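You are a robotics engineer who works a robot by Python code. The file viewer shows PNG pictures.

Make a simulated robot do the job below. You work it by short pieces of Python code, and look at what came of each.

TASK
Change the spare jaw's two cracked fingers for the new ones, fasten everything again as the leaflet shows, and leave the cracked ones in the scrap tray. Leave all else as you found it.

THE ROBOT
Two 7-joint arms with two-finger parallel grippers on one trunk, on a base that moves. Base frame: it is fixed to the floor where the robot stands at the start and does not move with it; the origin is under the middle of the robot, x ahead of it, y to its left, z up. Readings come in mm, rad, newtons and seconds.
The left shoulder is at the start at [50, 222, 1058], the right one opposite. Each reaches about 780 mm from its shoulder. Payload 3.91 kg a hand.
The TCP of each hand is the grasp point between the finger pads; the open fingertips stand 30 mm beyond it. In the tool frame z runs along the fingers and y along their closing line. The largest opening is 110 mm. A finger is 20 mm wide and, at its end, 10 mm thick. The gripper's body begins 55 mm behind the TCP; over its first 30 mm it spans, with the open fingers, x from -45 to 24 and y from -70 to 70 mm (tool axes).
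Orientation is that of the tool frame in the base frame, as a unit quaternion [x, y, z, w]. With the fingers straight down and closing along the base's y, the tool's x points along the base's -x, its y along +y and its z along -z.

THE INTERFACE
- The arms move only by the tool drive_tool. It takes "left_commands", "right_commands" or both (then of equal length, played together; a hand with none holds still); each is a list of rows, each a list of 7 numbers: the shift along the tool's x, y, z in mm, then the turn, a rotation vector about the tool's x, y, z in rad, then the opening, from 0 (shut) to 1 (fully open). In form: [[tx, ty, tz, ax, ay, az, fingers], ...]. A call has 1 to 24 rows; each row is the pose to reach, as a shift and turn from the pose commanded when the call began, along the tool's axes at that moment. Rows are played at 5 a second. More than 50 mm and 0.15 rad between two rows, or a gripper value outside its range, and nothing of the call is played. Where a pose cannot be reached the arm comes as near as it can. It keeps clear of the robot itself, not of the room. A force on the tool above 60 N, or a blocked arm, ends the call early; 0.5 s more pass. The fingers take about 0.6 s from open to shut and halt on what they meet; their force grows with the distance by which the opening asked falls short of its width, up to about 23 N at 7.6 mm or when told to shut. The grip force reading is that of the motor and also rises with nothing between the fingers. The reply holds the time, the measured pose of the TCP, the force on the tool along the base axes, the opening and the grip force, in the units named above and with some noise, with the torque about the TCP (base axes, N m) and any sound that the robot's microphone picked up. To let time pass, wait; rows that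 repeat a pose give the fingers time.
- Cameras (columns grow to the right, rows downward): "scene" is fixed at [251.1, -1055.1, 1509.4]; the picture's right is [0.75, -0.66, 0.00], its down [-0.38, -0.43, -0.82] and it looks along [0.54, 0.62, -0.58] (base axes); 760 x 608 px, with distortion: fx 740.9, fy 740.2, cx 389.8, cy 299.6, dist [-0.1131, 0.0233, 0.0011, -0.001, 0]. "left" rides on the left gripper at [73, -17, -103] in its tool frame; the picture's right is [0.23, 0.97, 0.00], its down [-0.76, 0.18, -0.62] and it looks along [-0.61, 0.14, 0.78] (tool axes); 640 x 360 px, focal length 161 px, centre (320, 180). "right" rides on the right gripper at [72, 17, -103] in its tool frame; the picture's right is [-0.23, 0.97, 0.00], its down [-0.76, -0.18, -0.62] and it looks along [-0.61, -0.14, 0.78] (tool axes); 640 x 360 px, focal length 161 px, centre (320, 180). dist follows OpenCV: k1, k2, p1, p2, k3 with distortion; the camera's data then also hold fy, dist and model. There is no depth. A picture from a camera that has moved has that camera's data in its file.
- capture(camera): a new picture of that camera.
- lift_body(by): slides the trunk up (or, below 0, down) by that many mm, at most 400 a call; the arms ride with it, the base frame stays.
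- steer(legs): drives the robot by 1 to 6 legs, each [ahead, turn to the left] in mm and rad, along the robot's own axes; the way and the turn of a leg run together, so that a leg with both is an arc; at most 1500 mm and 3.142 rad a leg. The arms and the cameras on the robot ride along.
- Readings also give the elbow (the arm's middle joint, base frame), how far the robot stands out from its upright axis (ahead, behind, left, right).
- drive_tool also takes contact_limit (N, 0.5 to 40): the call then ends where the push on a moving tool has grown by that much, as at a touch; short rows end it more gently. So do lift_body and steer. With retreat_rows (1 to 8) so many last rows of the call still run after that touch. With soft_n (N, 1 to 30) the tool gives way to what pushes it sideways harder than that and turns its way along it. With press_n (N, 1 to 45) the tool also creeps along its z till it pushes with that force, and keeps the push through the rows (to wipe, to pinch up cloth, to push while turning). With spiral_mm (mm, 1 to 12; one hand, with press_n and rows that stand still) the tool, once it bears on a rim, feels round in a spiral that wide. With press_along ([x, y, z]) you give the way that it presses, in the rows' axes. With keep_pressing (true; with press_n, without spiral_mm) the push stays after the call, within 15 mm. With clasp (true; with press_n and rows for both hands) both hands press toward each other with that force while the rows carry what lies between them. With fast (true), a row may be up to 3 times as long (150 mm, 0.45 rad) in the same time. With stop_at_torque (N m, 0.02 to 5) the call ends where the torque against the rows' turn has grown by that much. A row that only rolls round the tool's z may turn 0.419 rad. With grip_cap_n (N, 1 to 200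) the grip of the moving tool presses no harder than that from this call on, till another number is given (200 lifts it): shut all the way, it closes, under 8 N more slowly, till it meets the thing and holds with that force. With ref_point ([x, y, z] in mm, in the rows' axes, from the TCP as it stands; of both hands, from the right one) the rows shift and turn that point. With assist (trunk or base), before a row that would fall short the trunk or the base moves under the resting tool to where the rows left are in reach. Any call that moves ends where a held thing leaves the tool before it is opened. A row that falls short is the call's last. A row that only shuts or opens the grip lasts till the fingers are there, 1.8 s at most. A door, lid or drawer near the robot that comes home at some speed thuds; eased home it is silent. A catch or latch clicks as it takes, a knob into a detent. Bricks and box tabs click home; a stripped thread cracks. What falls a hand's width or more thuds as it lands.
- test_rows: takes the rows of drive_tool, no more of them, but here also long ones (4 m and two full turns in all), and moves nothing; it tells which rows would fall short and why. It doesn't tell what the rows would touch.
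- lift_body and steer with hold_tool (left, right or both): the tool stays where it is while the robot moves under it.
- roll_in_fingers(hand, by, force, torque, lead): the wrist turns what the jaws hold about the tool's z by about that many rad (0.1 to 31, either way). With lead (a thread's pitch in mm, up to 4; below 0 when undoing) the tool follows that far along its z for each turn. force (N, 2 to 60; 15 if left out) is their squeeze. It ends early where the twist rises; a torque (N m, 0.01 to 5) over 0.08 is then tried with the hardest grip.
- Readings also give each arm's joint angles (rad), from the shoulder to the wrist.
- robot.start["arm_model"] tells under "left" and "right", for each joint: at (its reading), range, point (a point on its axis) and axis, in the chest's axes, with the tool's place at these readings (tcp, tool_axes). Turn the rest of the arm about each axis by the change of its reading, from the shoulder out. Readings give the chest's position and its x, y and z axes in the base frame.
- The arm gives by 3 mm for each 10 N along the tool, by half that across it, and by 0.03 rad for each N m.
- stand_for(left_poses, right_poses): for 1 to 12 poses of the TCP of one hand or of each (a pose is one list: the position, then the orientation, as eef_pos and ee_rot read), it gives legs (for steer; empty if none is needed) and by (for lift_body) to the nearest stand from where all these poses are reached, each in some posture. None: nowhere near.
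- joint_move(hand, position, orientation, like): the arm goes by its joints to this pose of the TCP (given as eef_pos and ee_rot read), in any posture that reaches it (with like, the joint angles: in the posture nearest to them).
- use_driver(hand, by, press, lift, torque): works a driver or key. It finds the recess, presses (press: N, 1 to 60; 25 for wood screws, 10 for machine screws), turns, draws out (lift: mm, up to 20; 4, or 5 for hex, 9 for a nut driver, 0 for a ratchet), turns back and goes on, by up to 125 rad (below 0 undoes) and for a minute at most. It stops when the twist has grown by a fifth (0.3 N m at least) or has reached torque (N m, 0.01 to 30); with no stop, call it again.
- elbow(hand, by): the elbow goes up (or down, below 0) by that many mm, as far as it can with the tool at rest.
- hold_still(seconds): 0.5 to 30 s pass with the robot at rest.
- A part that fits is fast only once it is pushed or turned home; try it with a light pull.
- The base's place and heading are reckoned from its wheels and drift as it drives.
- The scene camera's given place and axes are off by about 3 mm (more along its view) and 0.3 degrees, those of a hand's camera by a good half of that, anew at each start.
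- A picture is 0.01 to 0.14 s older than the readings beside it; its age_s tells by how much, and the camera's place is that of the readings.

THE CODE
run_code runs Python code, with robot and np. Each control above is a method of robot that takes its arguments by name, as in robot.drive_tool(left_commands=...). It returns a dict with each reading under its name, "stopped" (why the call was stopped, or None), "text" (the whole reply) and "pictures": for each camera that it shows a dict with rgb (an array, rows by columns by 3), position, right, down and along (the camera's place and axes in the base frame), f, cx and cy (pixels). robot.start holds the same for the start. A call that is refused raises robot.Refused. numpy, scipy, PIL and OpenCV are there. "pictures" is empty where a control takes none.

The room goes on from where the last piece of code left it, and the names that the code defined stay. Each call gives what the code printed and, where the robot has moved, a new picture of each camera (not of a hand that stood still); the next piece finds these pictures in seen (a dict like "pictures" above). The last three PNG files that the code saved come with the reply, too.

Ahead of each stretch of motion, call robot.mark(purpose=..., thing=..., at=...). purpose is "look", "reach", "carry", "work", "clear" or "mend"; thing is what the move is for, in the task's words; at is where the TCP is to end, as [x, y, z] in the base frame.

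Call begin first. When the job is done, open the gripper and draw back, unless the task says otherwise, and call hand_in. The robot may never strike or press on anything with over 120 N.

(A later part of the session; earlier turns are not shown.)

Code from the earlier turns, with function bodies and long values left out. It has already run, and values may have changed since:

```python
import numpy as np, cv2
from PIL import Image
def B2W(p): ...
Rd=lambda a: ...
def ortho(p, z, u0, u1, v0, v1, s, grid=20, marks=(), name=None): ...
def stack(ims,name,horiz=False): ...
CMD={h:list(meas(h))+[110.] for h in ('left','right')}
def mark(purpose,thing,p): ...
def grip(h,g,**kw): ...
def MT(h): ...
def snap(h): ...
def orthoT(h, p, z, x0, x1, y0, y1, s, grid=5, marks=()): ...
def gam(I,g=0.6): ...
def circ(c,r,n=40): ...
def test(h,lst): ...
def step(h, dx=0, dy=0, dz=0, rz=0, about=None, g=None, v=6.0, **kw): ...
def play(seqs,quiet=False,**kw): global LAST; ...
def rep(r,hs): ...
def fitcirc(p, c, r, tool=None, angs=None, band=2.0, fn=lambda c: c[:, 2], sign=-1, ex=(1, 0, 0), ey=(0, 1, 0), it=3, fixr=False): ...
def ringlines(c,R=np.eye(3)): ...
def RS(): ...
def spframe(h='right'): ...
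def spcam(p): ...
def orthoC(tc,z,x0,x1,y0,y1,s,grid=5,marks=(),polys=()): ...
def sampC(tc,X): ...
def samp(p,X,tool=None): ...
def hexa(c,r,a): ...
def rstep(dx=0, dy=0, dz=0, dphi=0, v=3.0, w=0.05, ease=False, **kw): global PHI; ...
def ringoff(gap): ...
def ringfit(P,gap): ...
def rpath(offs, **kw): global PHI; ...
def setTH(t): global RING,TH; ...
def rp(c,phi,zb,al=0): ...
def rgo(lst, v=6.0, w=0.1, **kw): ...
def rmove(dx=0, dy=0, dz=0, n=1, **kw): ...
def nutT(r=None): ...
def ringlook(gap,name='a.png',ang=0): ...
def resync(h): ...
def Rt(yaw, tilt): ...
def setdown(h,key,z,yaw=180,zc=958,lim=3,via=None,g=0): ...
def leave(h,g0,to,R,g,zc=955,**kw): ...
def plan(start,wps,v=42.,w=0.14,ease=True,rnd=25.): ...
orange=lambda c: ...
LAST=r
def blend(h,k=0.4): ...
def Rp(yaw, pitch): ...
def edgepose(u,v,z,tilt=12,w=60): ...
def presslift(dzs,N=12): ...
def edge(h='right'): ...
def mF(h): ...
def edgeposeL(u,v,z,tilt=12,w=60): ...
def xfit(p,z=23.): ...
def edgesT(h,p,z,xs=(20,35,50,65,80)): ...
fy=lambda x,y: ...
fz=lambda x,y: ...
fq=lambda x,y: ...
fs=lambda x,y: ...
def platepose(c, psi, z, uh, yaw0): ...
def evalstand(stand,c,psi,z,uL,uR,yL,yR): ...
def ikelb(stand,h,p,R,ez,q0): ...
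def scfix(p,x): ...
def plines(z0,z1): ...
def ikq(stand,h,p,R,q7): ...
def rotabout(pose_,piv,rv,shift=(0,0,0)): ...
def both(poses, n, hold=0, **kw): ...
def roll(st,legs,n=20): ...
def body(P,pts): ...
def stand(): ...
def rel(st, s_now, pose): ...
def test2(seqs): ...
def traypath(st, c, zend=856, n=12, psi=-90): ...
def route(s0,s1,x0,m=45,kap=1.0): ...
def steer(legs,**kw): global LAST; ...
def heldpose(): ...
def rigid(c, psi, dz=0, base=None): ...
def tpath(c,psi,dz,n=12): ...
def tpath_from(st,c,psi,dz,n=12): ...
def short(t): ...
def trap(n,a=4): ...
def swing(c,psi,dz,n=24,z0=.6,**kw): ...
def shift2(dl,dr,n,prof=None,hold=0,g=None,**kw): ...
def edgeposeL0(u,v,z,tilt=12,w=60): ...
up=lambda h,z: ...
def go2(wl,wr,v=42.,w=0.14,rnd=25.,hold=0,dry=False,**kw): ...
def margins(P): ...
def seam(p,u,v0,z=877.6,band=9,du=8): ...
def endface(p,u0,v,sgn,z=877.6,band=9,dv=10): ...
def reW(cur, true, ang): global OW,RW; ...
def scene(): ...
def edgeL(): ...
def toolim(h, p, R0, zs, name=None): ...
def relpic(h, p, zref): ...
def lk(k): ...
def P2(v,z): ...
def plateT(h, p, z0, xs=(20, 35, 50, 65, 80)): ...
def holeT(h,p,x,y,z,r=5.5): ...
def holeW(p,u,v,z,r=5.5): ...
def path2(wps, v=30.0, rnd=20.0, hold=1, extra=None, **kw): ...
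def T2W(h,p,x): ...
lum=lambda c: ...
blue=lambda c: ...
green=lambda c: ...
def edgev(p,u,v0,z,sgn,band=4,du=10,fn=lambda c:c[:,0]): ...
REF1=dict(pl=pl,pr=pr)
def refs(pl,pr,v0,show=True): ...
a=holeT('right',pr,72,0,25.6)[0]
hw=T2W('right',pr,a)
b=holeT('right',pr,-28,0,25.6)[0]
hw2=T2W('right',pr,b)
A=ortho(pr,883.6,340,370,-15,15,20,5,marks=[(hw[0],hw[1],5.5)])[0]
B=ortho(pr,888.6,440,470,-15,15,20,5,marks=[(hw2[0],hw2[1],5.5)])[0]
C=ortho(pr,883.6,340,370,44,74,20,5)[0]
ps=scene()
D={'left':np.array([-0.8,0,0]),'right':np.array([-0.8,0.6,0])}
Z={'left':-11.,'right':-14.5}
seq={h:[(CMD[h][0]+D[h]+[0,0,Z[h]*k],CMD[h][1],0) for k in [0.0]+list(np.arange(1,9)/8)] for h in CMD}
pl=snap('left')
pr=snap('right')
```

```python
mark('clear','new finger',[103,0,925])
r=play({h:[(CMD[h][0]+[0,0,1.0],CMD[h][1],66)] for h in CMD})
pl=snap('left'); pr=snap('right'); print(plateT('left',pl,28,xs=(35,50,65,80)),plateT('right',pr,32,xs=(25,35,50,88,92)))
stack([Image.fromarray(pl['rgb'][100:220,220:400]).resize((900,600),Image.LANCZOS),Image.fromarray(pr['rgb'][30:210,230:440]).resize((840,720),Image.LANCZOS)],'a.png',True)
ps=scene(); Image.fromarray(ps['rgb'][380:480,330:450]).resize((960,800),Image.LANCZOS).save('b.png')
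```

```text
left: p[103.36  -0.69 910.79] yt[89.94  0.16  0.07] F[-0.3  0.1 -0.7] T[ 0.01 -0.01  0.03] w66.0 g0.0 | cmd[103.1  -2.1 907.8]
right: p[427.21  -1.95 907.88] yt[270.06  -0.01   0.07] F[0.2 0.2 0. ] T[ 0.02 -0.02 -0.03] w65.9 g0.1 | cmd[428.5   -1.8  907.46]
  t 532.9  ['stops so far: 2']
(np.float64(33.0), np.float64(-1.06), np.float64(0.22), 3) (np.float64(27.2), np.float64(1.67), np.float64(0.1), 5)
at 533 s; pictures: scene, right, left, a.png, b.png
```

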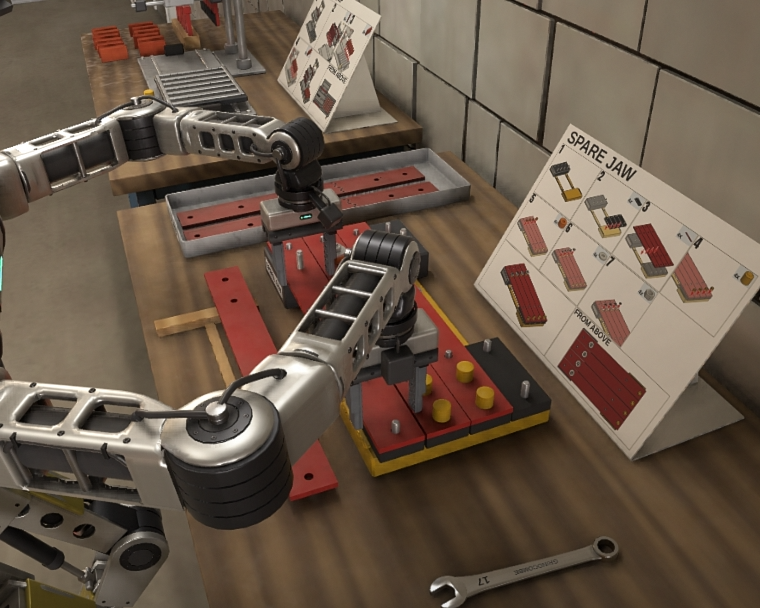

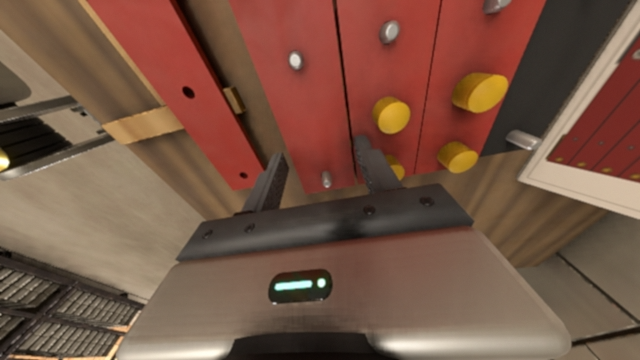

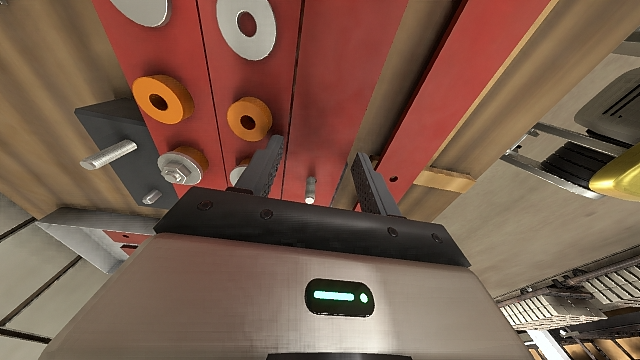

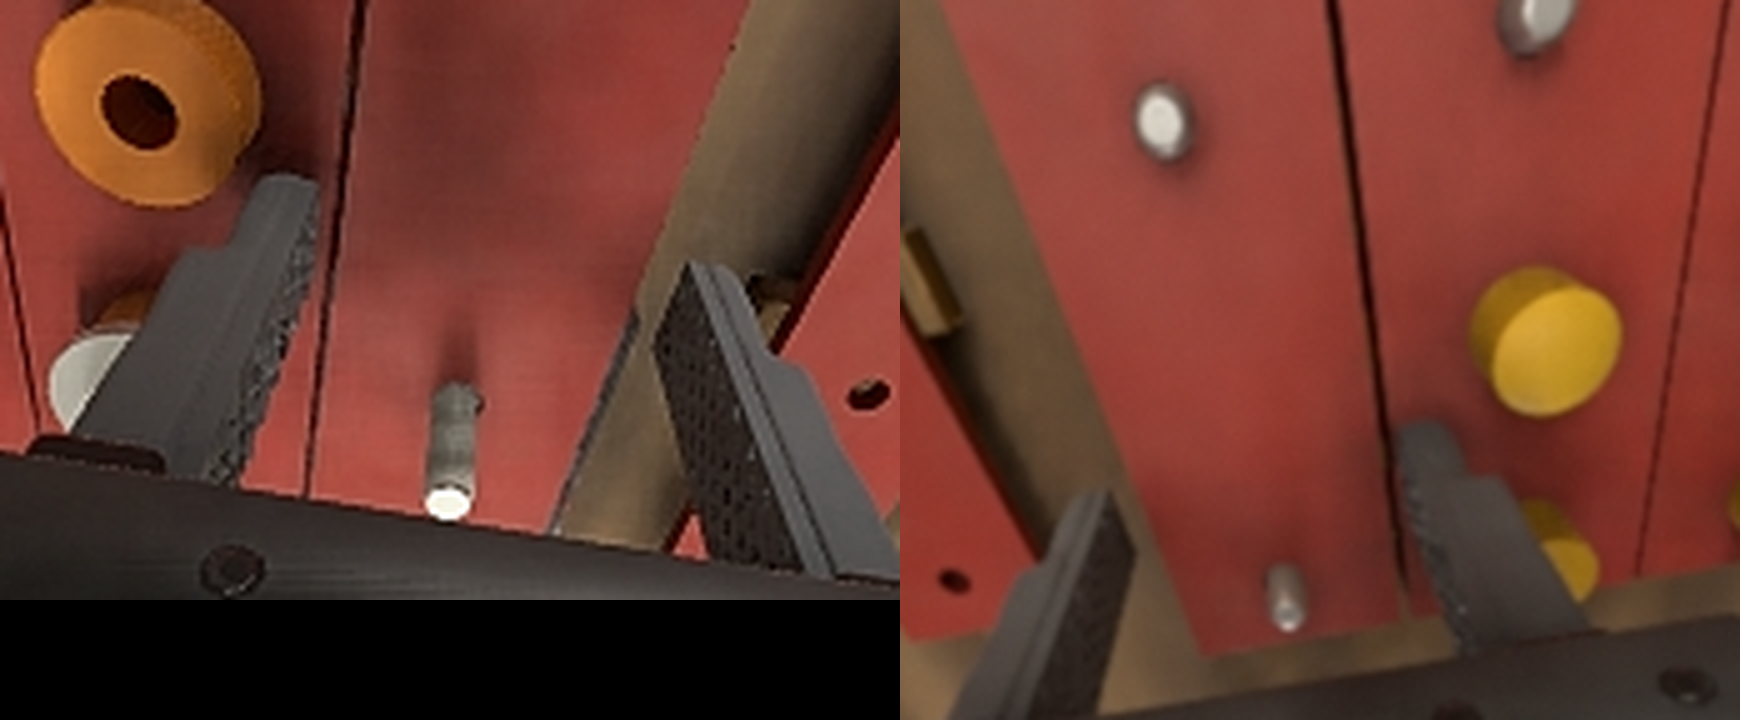

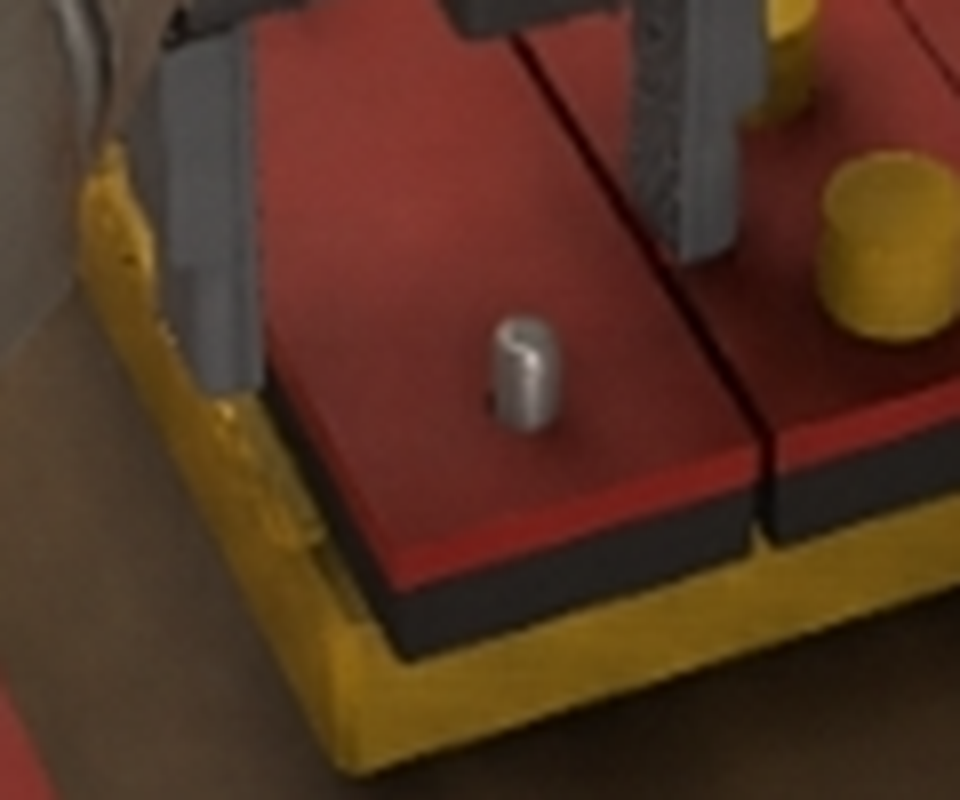

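```python
mark('reach','new finger',[103,-111,867])
pL,pR=CMD['left'][0].copy(),CMD['right'][0].copy()
r=go2([(pL+[0,0,22],None,66),([103,-108,925],Rd(90),72),([103,-111,869],)],[(pR+[0,0,22],None,66),([428.3,-108,925],Rd(270),72),([428.3,-111,869],)],v=24,rnd=16,hold=1)
pl=snap('left'); pr=snap('right')
print(plateT('left',pl,23),plateT('right',pr,27,xs=(15,25,35,80,90)),holeT('left',pl,-36,0,23),holeT('right',pr,-28,0,27),holeT('right',pr,72,0,27))
```

```text
left: p[ 103.46 -110.57  871.61] yt[90.03 -0.01 -0.03] F[ 0.1  0.3 -0.1] T[0.03 0.01 0.  ] w72.1 g0.1 | cmd[ 103. -111.  869.]
right: p[ 428.3  -112.18  868.13] yt[270.02  -0.01   0.08] F[ 0.1 -0.4  1. ] T[-0.02  0.    0.  ] w71.7 g0.1 | cmd[ 428.3 -111.   869. ]
  t 535.3  ['stops so far: 2']
(np.float64(26.6), np.float64(1.11), np.float64(-0.53), 3) (np.float64(27.3), np.float64(0.39), np.float64(-0.13), 5) (array([-33.53,   0.64,  23.  ]), 5.31, 0.09) (array([-27.6,   0.6,  27. ]), 4.92, 0.07) (array([72.4,  0.3, 27. ]), 5.2, 0.0)
at 535 s; pictures: scene, right, left
```

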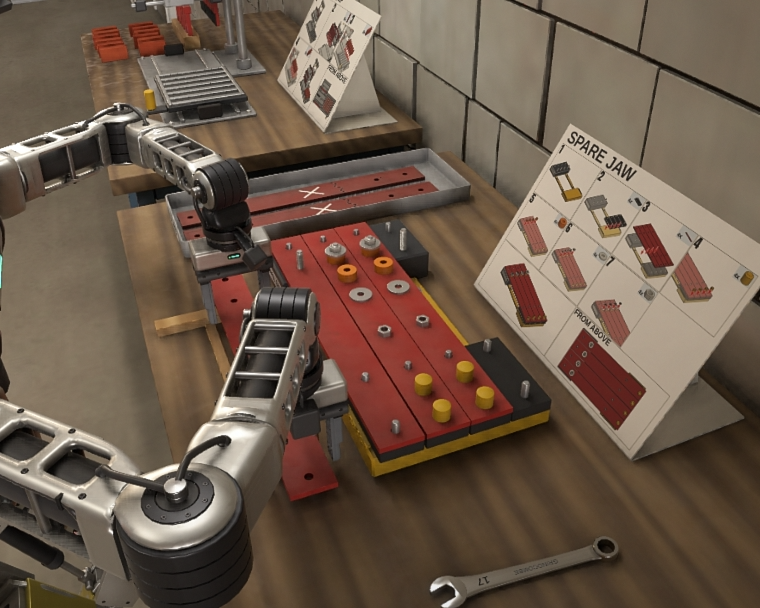

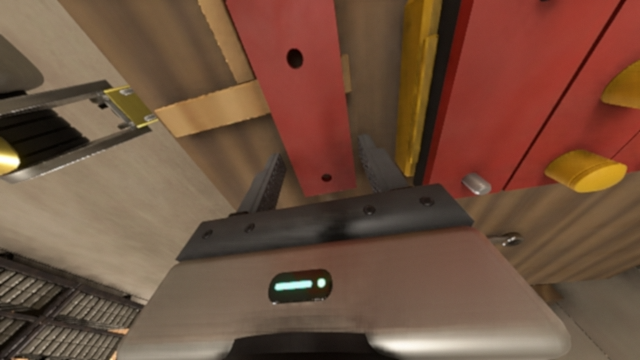

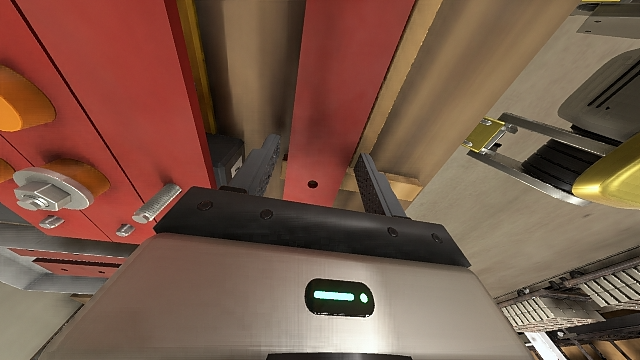

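```python
r=shift2([0,-0.4,-4.6],[0,0.3,-2.0],2,hold=1,quiet=True)
r=play({h:[(CMD[h][0],CMD[h][1],0)] for h in CMD})
pl=snap('left'); pr=snap('right'); a,b=plateT('left',pl,23),plateT('right',pr,26,xs=(15,25,35,80,90)); print(a,b)
if a[0]<23.6 and b[0]<26.8 and LAST['left_width']>56 and LAST['right_width']>56:
    for h in CMD: blend(h,0.6)
    mark('carry','new finger',[102,177,908])
    r=path2([[0,0,62],[0,30,83],[0,88,83]],v=22,extra={'left':(0,0,3.5)})
    r=steer([(110,0)])
    pl=snap('left'); pr=snap('right'); print(mF('left'),mF('right'))
    print(plateT('left',pl,23),plateT('right',pr,26,xs=(15,25,35,80,90)),holeT('left',pl,-37,0,23),holeT('right',pr,-28,0,25.6),holeT('right',pr,72,0,25.6))
    a=ortho(pl,909+1.7,20,200,100,220,5,10)[0]; b=ortho(pr,886-2.4,330,490,100,220,5,10)[0]
    stack([a,b],'a.png',True)
```

```text
left: p[ 102.36 -110.82  865.94] yt[89.99  0.04 -0.08] F[-0.4 -0.6  0.6] T[ 0.   -0.01  0.05] w57.4 g22.9 | cmd[ 103.  -111.4  864.4]
right: p[ 428.62 -110.95  868.23] yt[270.05  -0.01   0.07] F[-0.5 -0.1 -0.3] T[-0.03  0.03  0.01] w57.7 g22.8 | cmd[ 428.3 -110.7  867. ]
  t 537.1  ['stops so far: 2']
(np.float64(17.7), np.float64(0.83), np.float64(-0.38), 3) (np.float64(26.3), np.float64(-0.67), np.float64(-0.15), 5)
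left: p[103.31 -22.38 951.54] yt[90.11  0.1  -0.35] F[  3.3   1.1 -12.4] T[0.04 0.04 0.15] w57.4 g22.8 | cmd[102.62 -23.05 951.82]
right: p[427.91 -21.14 949.66] yt[270.25  -0.47  -0.02] F[-2.4 -0.5 -5.7] T[-0.01  0.22  0.08] w57.7 g22.8 | cmd[428.49 -22.85 950.74]
  t 539.5  ['stops so far: 2']
left: p[102.25  91.63 950.95] yt[90.01  0.07 -0.29] F[  3.3   1.1 -12.5] T[0.02 0.02 0.12] w57.4 g22.8 | cmd[102.25  91.63 950.95]
right: p[427.04  92.85 949.42] yt[270.12  -0.46  -0.01] F[-3.5  0.  -6.9] T[-0.04  0.21  0.11] w57.7 g23.1 | cmd[427.04  92.85 949.42]
  t 541.0  ['stops so far: 2']
stand [ 233.7 -390.8] 0.45
[  3.3   1.1 -12.5] [-3.5  0.  -6.9]
(np.float64(22.6), np.float64(0.27), np.float64(-0.38), 3) (np.float64(26.0), np.float64(-0.91), np.float64(0.03), 4) (array([-37.54,   0.64,  23.  ]), 5.49, 0.08) (array([-27.64,  -0.36,  25.6 ]), 5.12, 0.09) (array([71.74, -0.73, 25.6 ]), 5.3, 0.0)
at 541 s; pictures: scene, right, left, a.png
```

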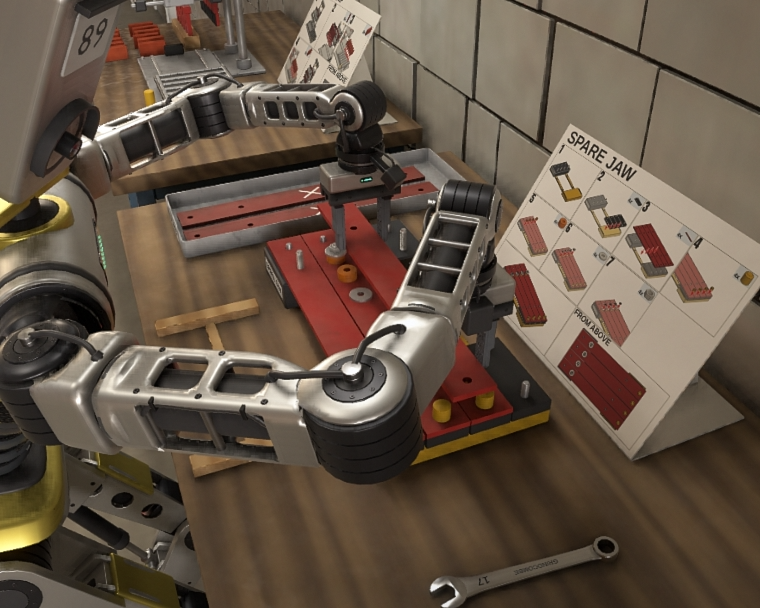

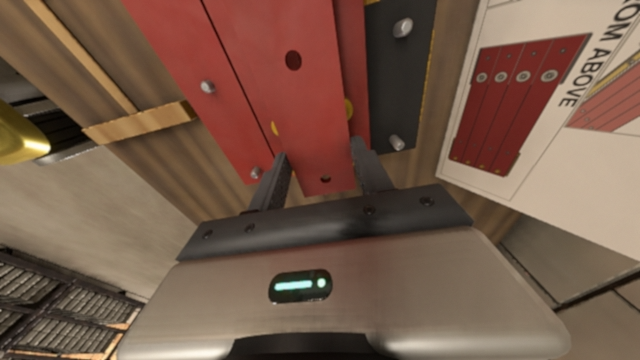

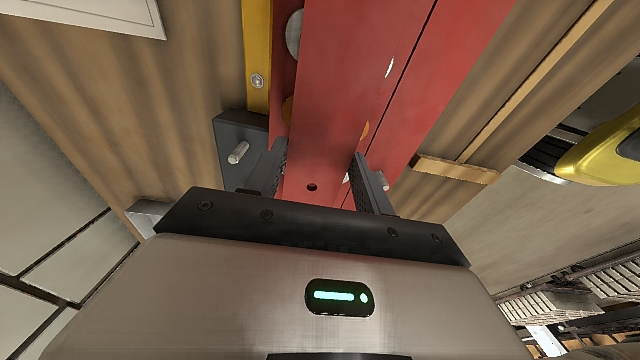

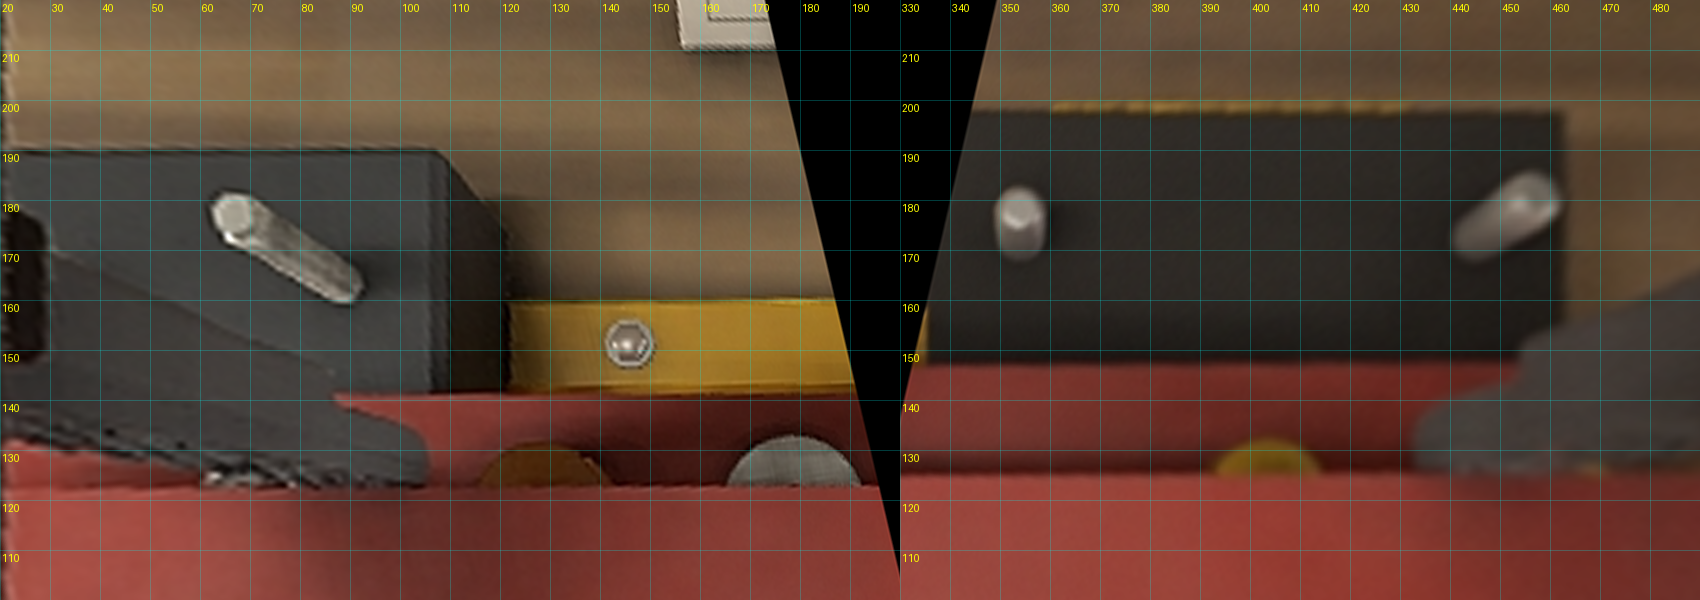

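```python
REF4=dict(pl=pl,pr=pr)
refs(pl,pr,177)
ims=[]
for (p1,p2),v0 in (((REF1['pl'],REF1['pr']),0),((pl,pr),178)):
    a=ortho(p1,910.7,55,85,v0-12,v0+12,20,5)[0]; b=ortho(p2,883.6,340,370,v0-12,v0+12,20,5)[0]; c=ortho(p2,888.6,438,468,v0-12,v0+12,20,5)[0]
    stack([a,b,c],'t.png',True); ims.append(Image.open('t.png').copy())
stack(ims,'a.png')
print([round(edgev(pr,u,148,875.2,-1),1) for u in (350,375,425)],[round(edgev(pl,u,147,880,-1),1) for u in (100,150)])
import os; os.remove('t.png')
```

```text
holes [ 64.15  91.38 927.86] [354.43  92.53 923.9 ] [453.8   93.1  923.11]
cams [ 173.85  109.19 1054.9 ] [ 354.96  110.19 1052.9 ]
[np.float64(148.8), np.float64(148.9), np.float64(149.1)] [np.float64(147.9), np.float64(146.6)]
at 541 s; pictures: a.png
```

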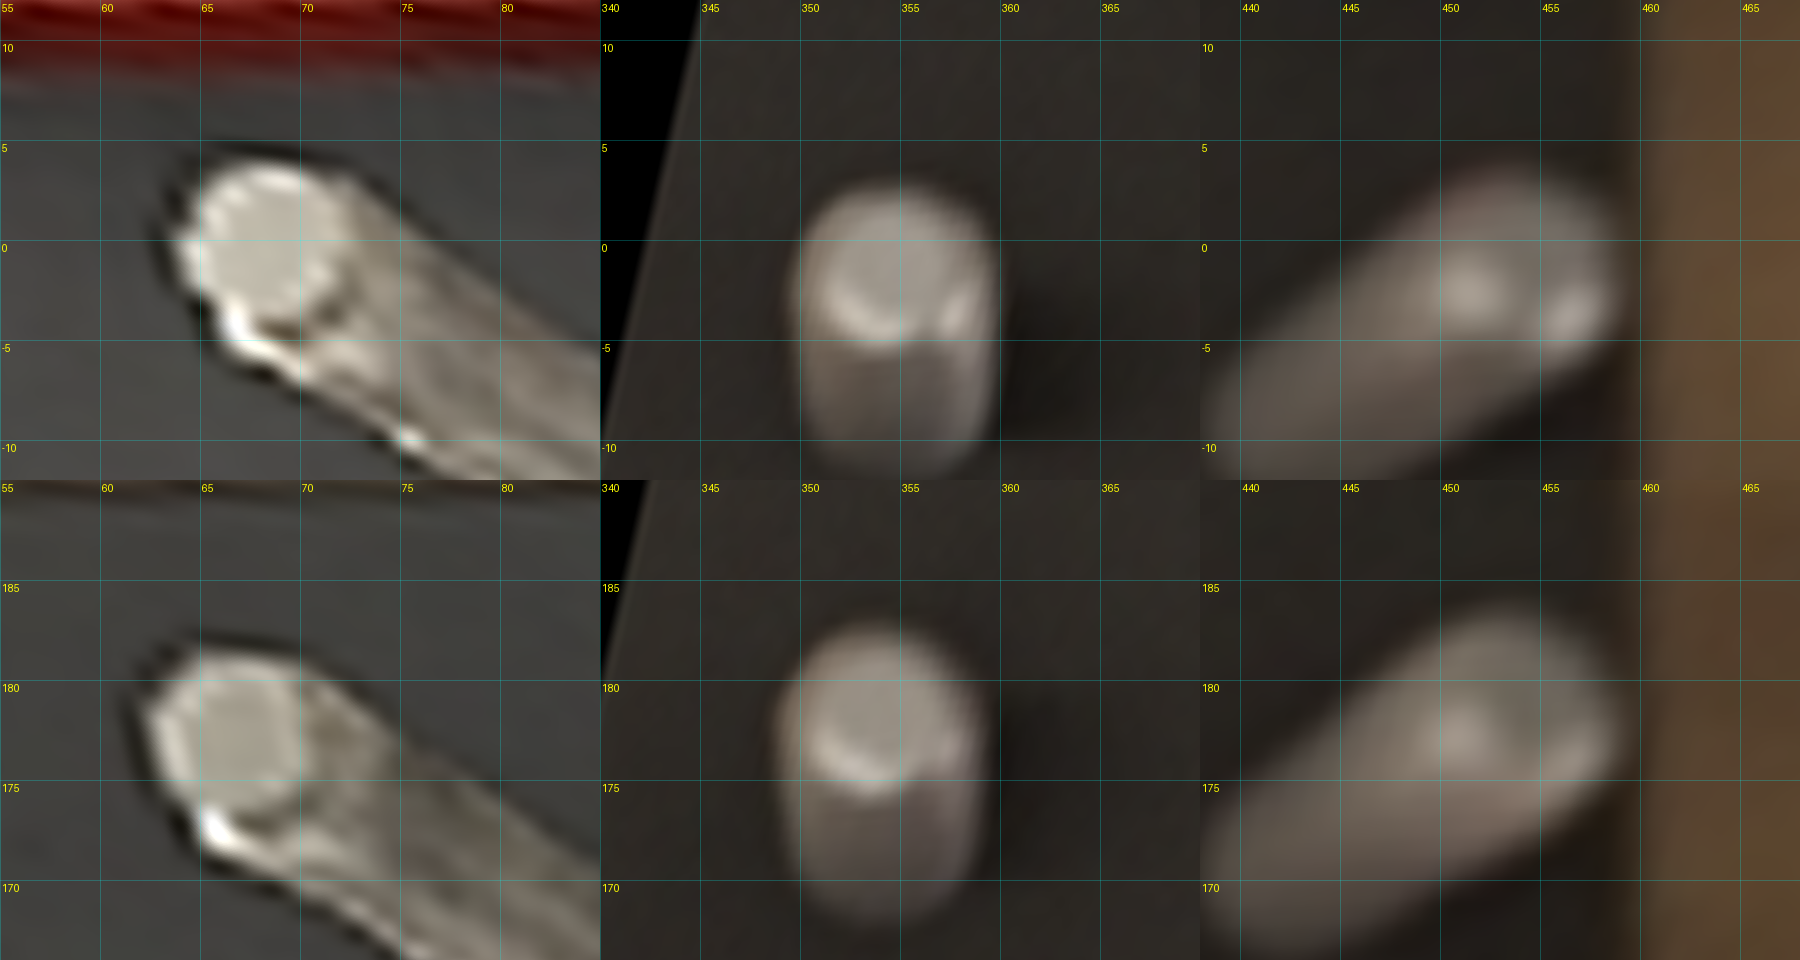

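```python
r=shift2([-0.4,85.2,-4],[-0.4,86.0,-3],7,hold=2)
pl=snap('left'); pr=snap('right'); refs(pl,pr,177)
hw=T2W('right',pr,holeT('right',pr,72,0,25.6)[0])
for z in (877.6,879.3,881): print('L',z,[round(seam(pl,u,88.5,z,5),1) for u in (150,160)],[round(seam(pl,u,29,z,5),1) for u in (100,150)])
for z in (873.5,875.2,877.6): print('R',z,[round(seam(pr,u,89.5,z,5),1) for u in (375,428)],[round(seam(pr,u,29.5,z,5),1) for u in (375,428)])
for z in (893.6,895.3,897): print([fitcirc(pl,[123,v,z],15,fn=green,sign=-1,band=3) for v in (58,117)])
a=ortho(pl,895.3,20,180,0,220,4,10)[0]; b=ortho(pr,883.6,330,490,0,220,4,10)[0]; c=ortho(pr,883.6,340,370,163,193,20,5,marks=[(hw[0],hw[1],5.5)])[0]
stack([a,b,c],'a.png',True)
```

```text
left: p[102.09 176.5  948.73] yt[90.14  0.18 -0.3 ] F[  0.7   0.7 -11.8] T[-0.04 -0.01  0.13] w57.4 g23.1 | cmd[101.85 176.83 946.95]
right: p[426.97 177.32 947.11] yt[270.11  -0.49  -0.13] F[-0.3 -0.5 -7. ] T[0.05 0.07 0.  ] w57.7 g23.4 | cmd[426.64 178.85 946.42]
  t 543.6  ['stops so far: 2']
holes [ 64.63 176.07 925.74] [354.62 176.55 921.84] [453.94 176.9  921.  ]
cams [ 173.99  194.14 1053.  ] [ 355.27  194.35 1050.8 ]
L 877.6 [np.float64(88.6), np.float64(88.7)] [np.float64(28.5), np.float64(28.7)]
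L 879.3 [np.float64(89.6), np.float64(89.7)] [np.float64(30.0), np.float64(30.3)]
L 881 [np.float64(90.6), np.float64(90.7)] [np.float64(31.7), np.float64(31.9)]
R 873.5 [np.float64(87.8), np.float64(87.9)] [np.float64(27.6), np.float64(27.7)]
R 875.2 [np.float64(88.8), np.float64(89.0)] [np.float64(29.2), np.float64(29.3)]
R 877.6 [np.float64(90.3), np.float64(90.4)] [np.float64(31.4), np.float64(31.5)]
[(array([122.56,  59.32, 893.6 ]), 14.97, 0.11), (array([123.15, 119.27, 893.6 ]), 14.83, 0.08)]
[(array([123.11,  60.77, 895.3 ]), 14.82, 0.1), (array([123.69, 120.06, 895.3 ]), 14.67, 0.05)]
[(array([123.65,  62.19, 897.  ]), 14.65, 0.1), (array([124.22, 120.86, 897.  ]), 14.51, 0.08)]
at 544 s; pictures: scene, right, left, a.png
```

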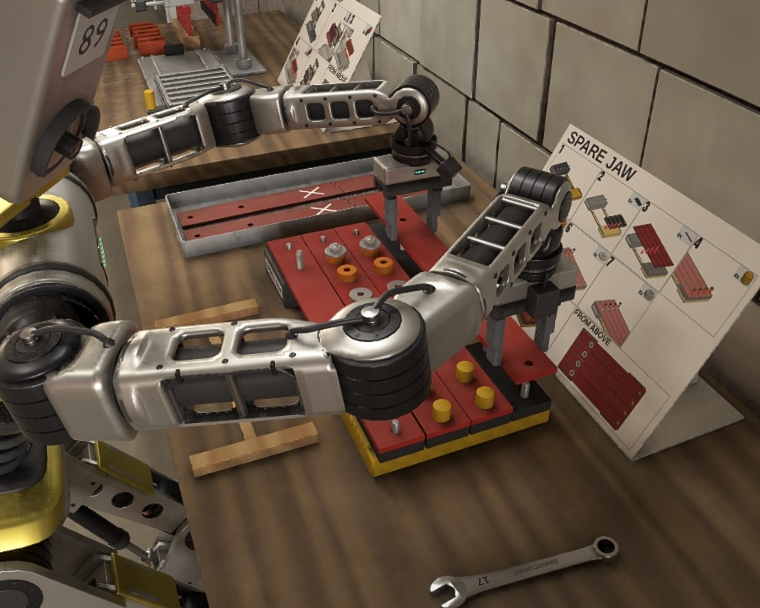

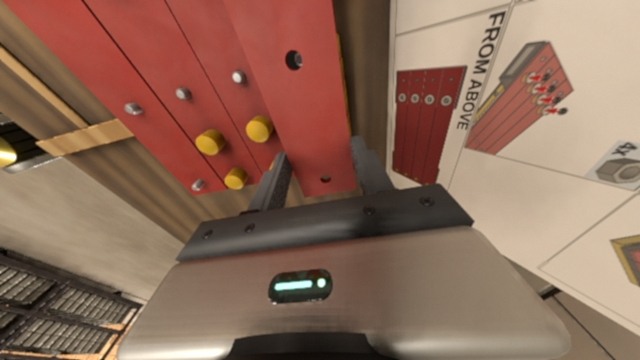

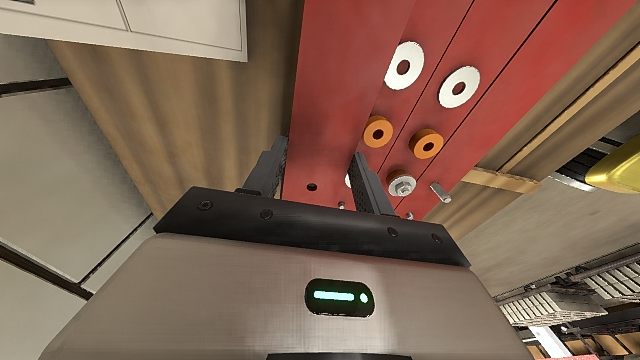

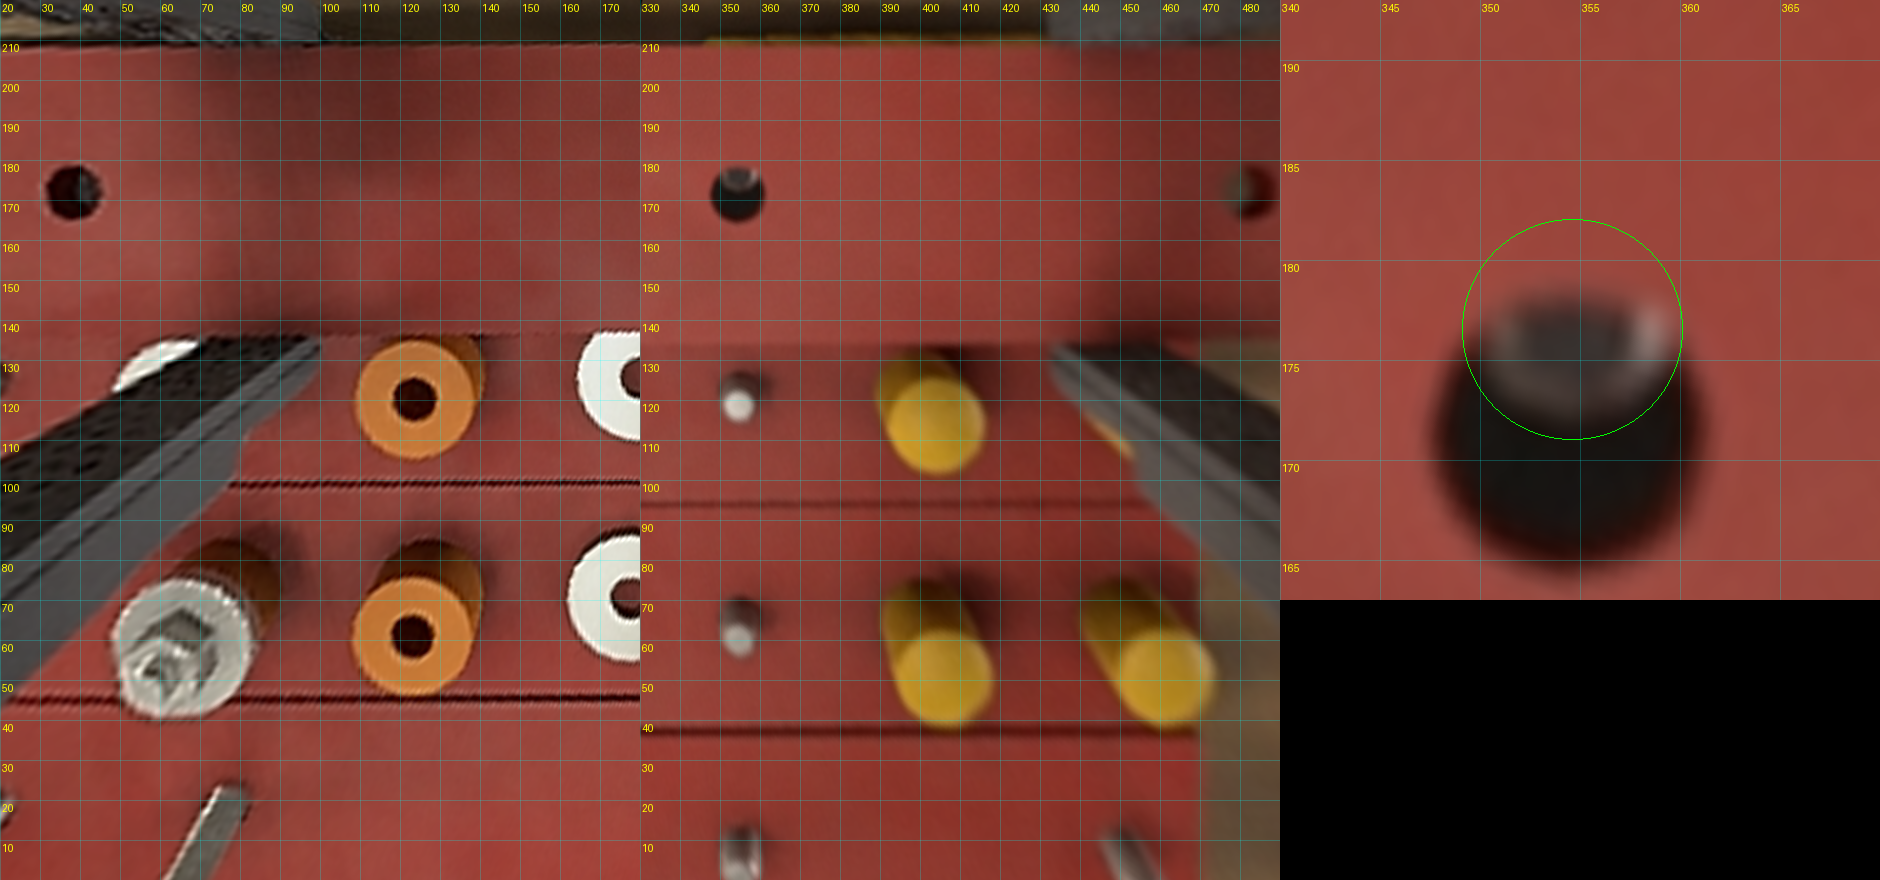

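```python
D={'left':np.array([0,1.2,0]),'right':np.array([0,1.0,0])}; Z={'left':-18.,'right':-17}
seq={h:[(CMD[h][0]+D[h]*min(1,k*4.5)+[0,0,Z[h]*k],CMD[h][1],0) for k in np.arange(1,10)/9] for h in CMD}
r=play(seq,contact_limit=5)
pl=snap('left'); pr=snap('right'); print(mF('left'),mF('right'))
hw=T2W('right',pr,holeT('right',pr,72,0,25.6)[0]); print(hw)
stack([Image.fromarray(pl['rgb'][155:215,270:355]).resize((850,600),Image.LANCZOS),ortho(pr,883.6,340,370,163,193,20,5,marks=[(hw[0],hw[1],5.5)])[0]],'a.png',True)
```

```text
left: p[101.75 177.38 931.38] yt[90.14  0.26 -0.28] F[  0.7   0.5 -11.2] T[-0.04 -0.13  0.12] w57.4 g22.8 | cmd[101.85 178.03 928.95]
right: p[426.82 178.01 929.87] yt[270.24  -0.31  -0.14] F[-0.8  0.1 -7.7] T[ 0.01 -0.02  0.04] w57.7 g22.6 | cmd[426.64 179.85 929.42]
  t 545.7  ['stops so far: 2']
[  0.7   0.5 -11.2] [-0.8  0.1 -7.7]
[355.33 177.56 904.64]
at 546 s; pictures: scene, right, left, a.png
```

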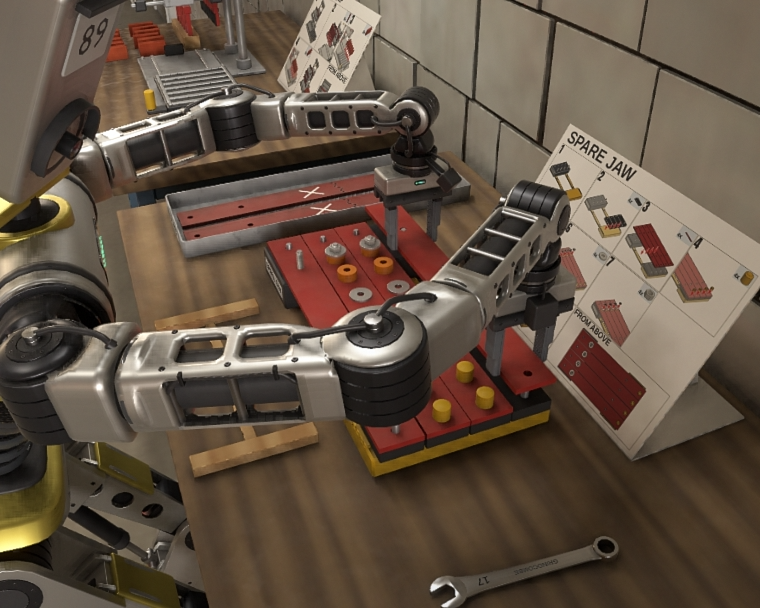

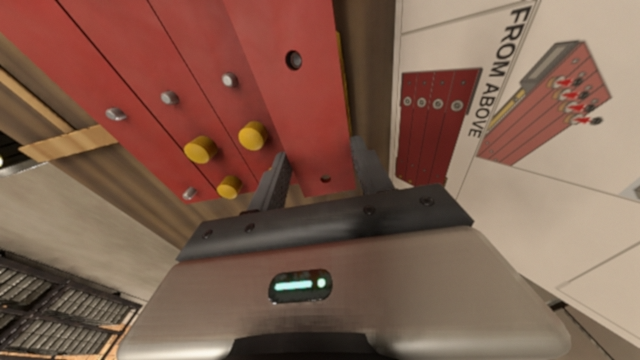

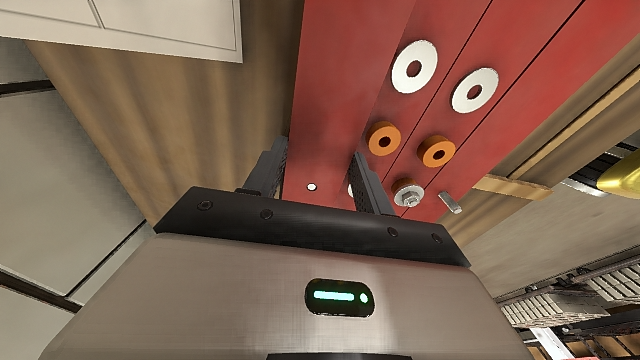

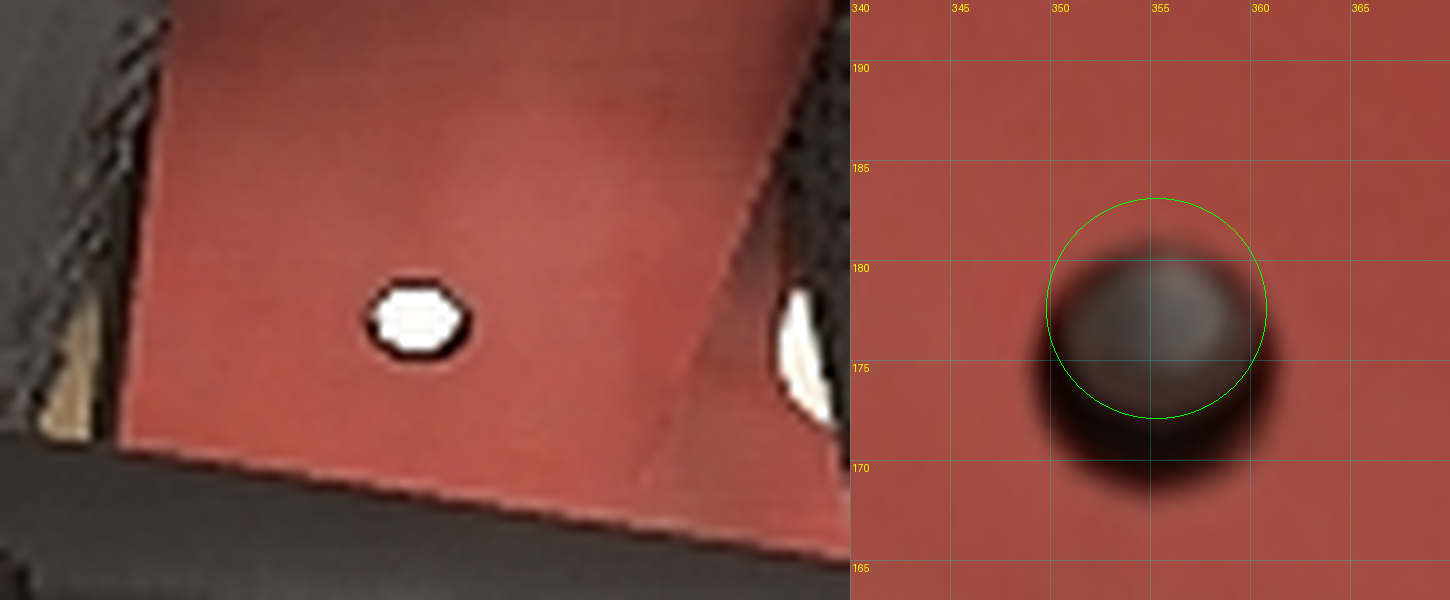

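```python
r=shift2([0,0,-24],[0,0,-22.6],12,prof=np.arange(1,13)/12,contact_limit=6)
pl=snap('left'); pr=snap('right'); print(mF('left'),mF('right'))
hw=T2W('right',pr,holeT('right',pr,72,0,25.6)[0]); print(hw)
stack([Image.fromarray(pr['rgb'][30:210,230:440]).resize((840,720),Image.LANCZOS),ortho(pr,883.6,340,370,163,193,20,5,marks=[(hw[0],hw[1],5.5)])[0]],'a.png',True)
```

```text
left: p[102.65 176.53 907.65] yt[90.14  0.11 -0.12] F[ 1.2  1.3 -8. ] T[-0.1   0.05  0.13] w57.4 g23.1 | cmd[101.85 178.03 904.95]
right: p[426.93 178.01 907.76] yt[270.1   -0.37  -0.29] F[-0.3 -0.  -5.9] T[-0.05  0.02  0.1 ] w57.7 g23.1 | cmd[426.64 179.85 906.82]
  t 548.6  ['stops so far: 2']
[ 1.2  1.3 -8. ] [-0.3 -0.  -5.9]
[354.89 176.98 882.39]
at 549 s; pictures: scene, right, left, a.png
```

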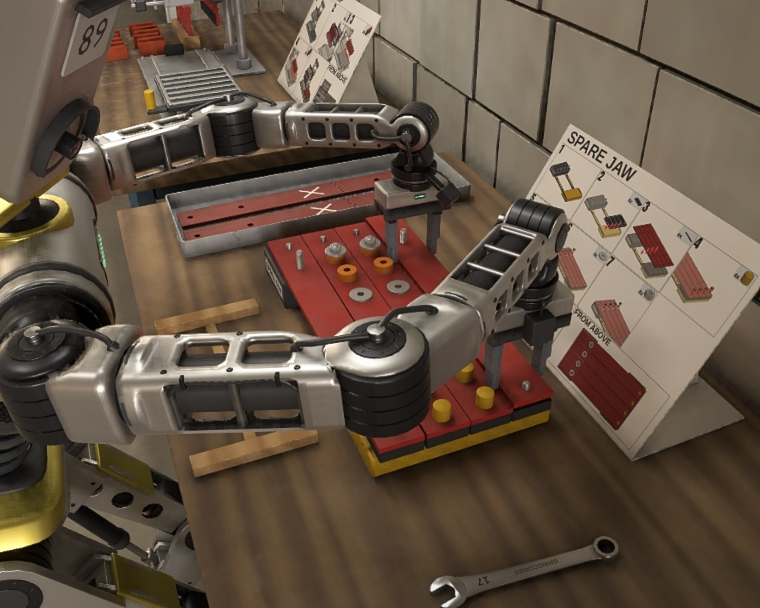

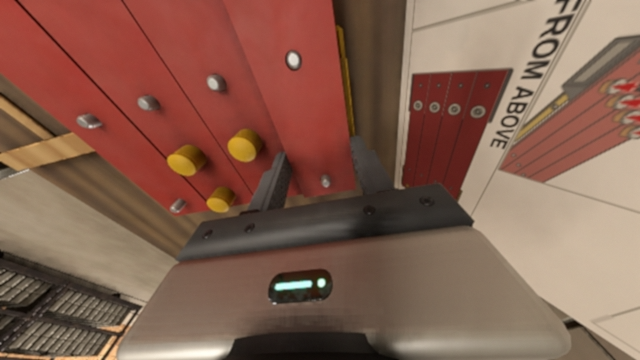

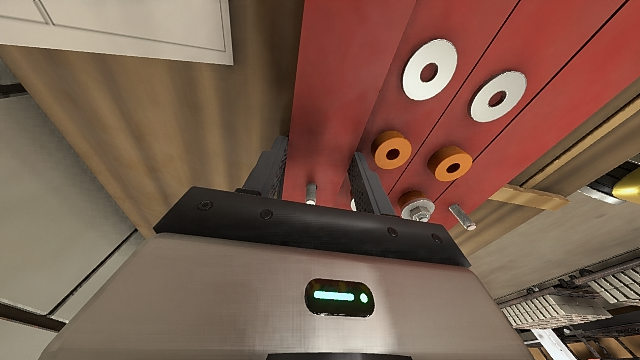

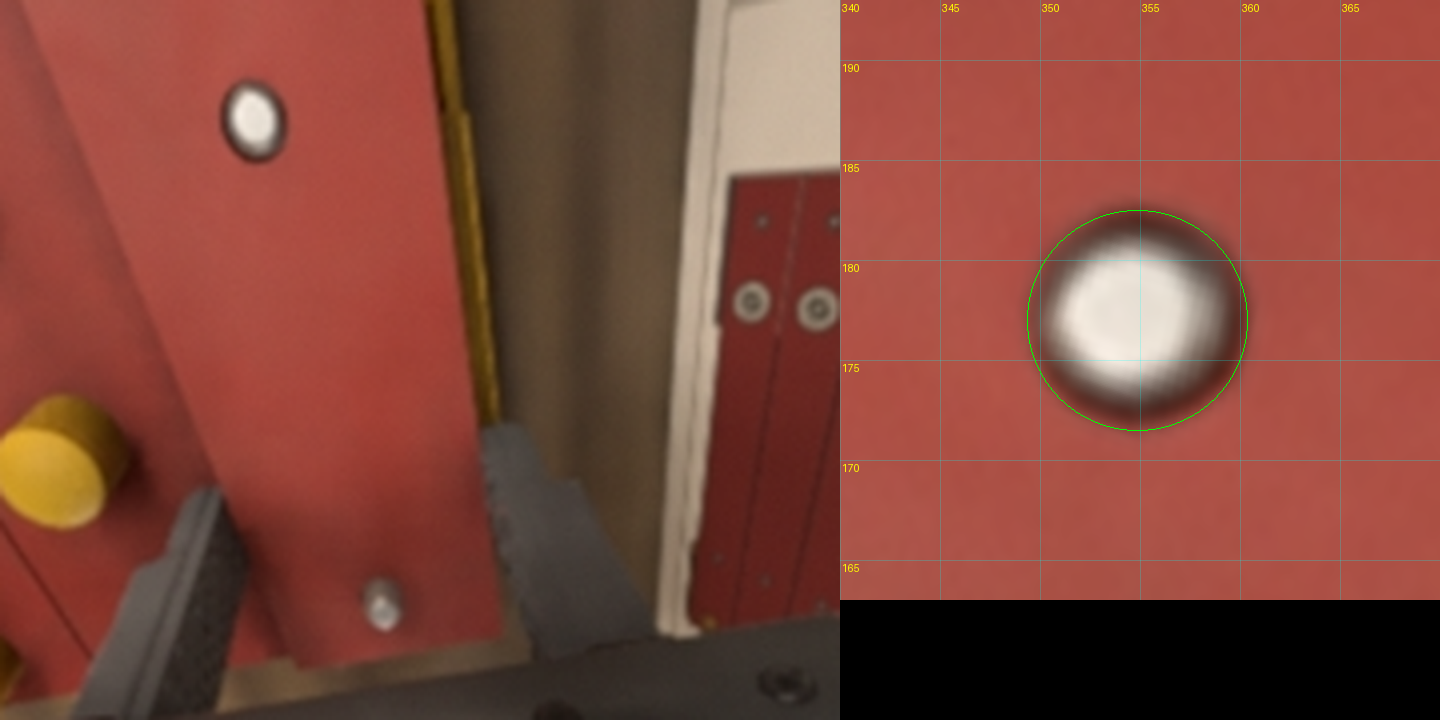

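```python
mark('clear','new finger',[427,177,935])
r=play({h:[(CMD[h][0]+[0,0,1.0],CMD[h][1],66)] for h in CMD})
for h in CMD: blend(h,0.8)
pL,pR=CMD['left'][0].copy(),CMD['right'][0].copy()
mark('reach','yellow cap',[401.3,117.5,910])
r=go2([(pL+[0,0,30],None,66),([123,119,945],Rd(90),46)],[(pR+[0,0,30],None,66),([401.3,117.5,938],Rd(270),38)],v=22,rnd=14,hold=1)
pl=snap('left'); pr=snap('right')
a=ortho(pl,895.3,20,220,20,220,4,10)[0]; b=ortho(pr,895,320,490,20,220,4,10)[0]
stack([a,b],'a.png',True)
ps=scene(); Image.fromarray(ps['rgb'][330:480,380:570]).resize((1140,900),Image.LANCZOS).save('b.png')
```

```text
left: p[102.43 176.56 907.53] yt[90.18  0.08 -0.2 ] F[0.3 0.  0.5] T[-0.06 -0.    0.  ] w65.8 g0.3 | cmd[101.85 178.03 905.95]
right: p[426.37 177.68 908.6 ] yt[270.12  -0.29  -0.19] F[0.  1.1 0.8] T[-0.02 -0.01  0.02] w65.8 g0.1 | cmd[426.64 179.85 907.82]
  t 550.0  ['stops so far: 2']
left: p[123.32 119.41 945.59] yt[90.14  0.02 -0.01] F[-0.1  0.7 -0.4] T[ 0.   -0.01  0.  ] w45.8 g0.1 | cmd[123. 119. 945.]
right: p[402.9  117.06 936.87] yt[270.11   0.15  -0.22] F[ 0.5  0.1 -0.5] T[ 0.    0.02 -0.02] w37.9 g0.2 | cmd[401.3 117.5 938. ]
  t 551.7  ['stops so far: 2']
at 552 s; pictures: scene, right, left, a.png, b.png
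```

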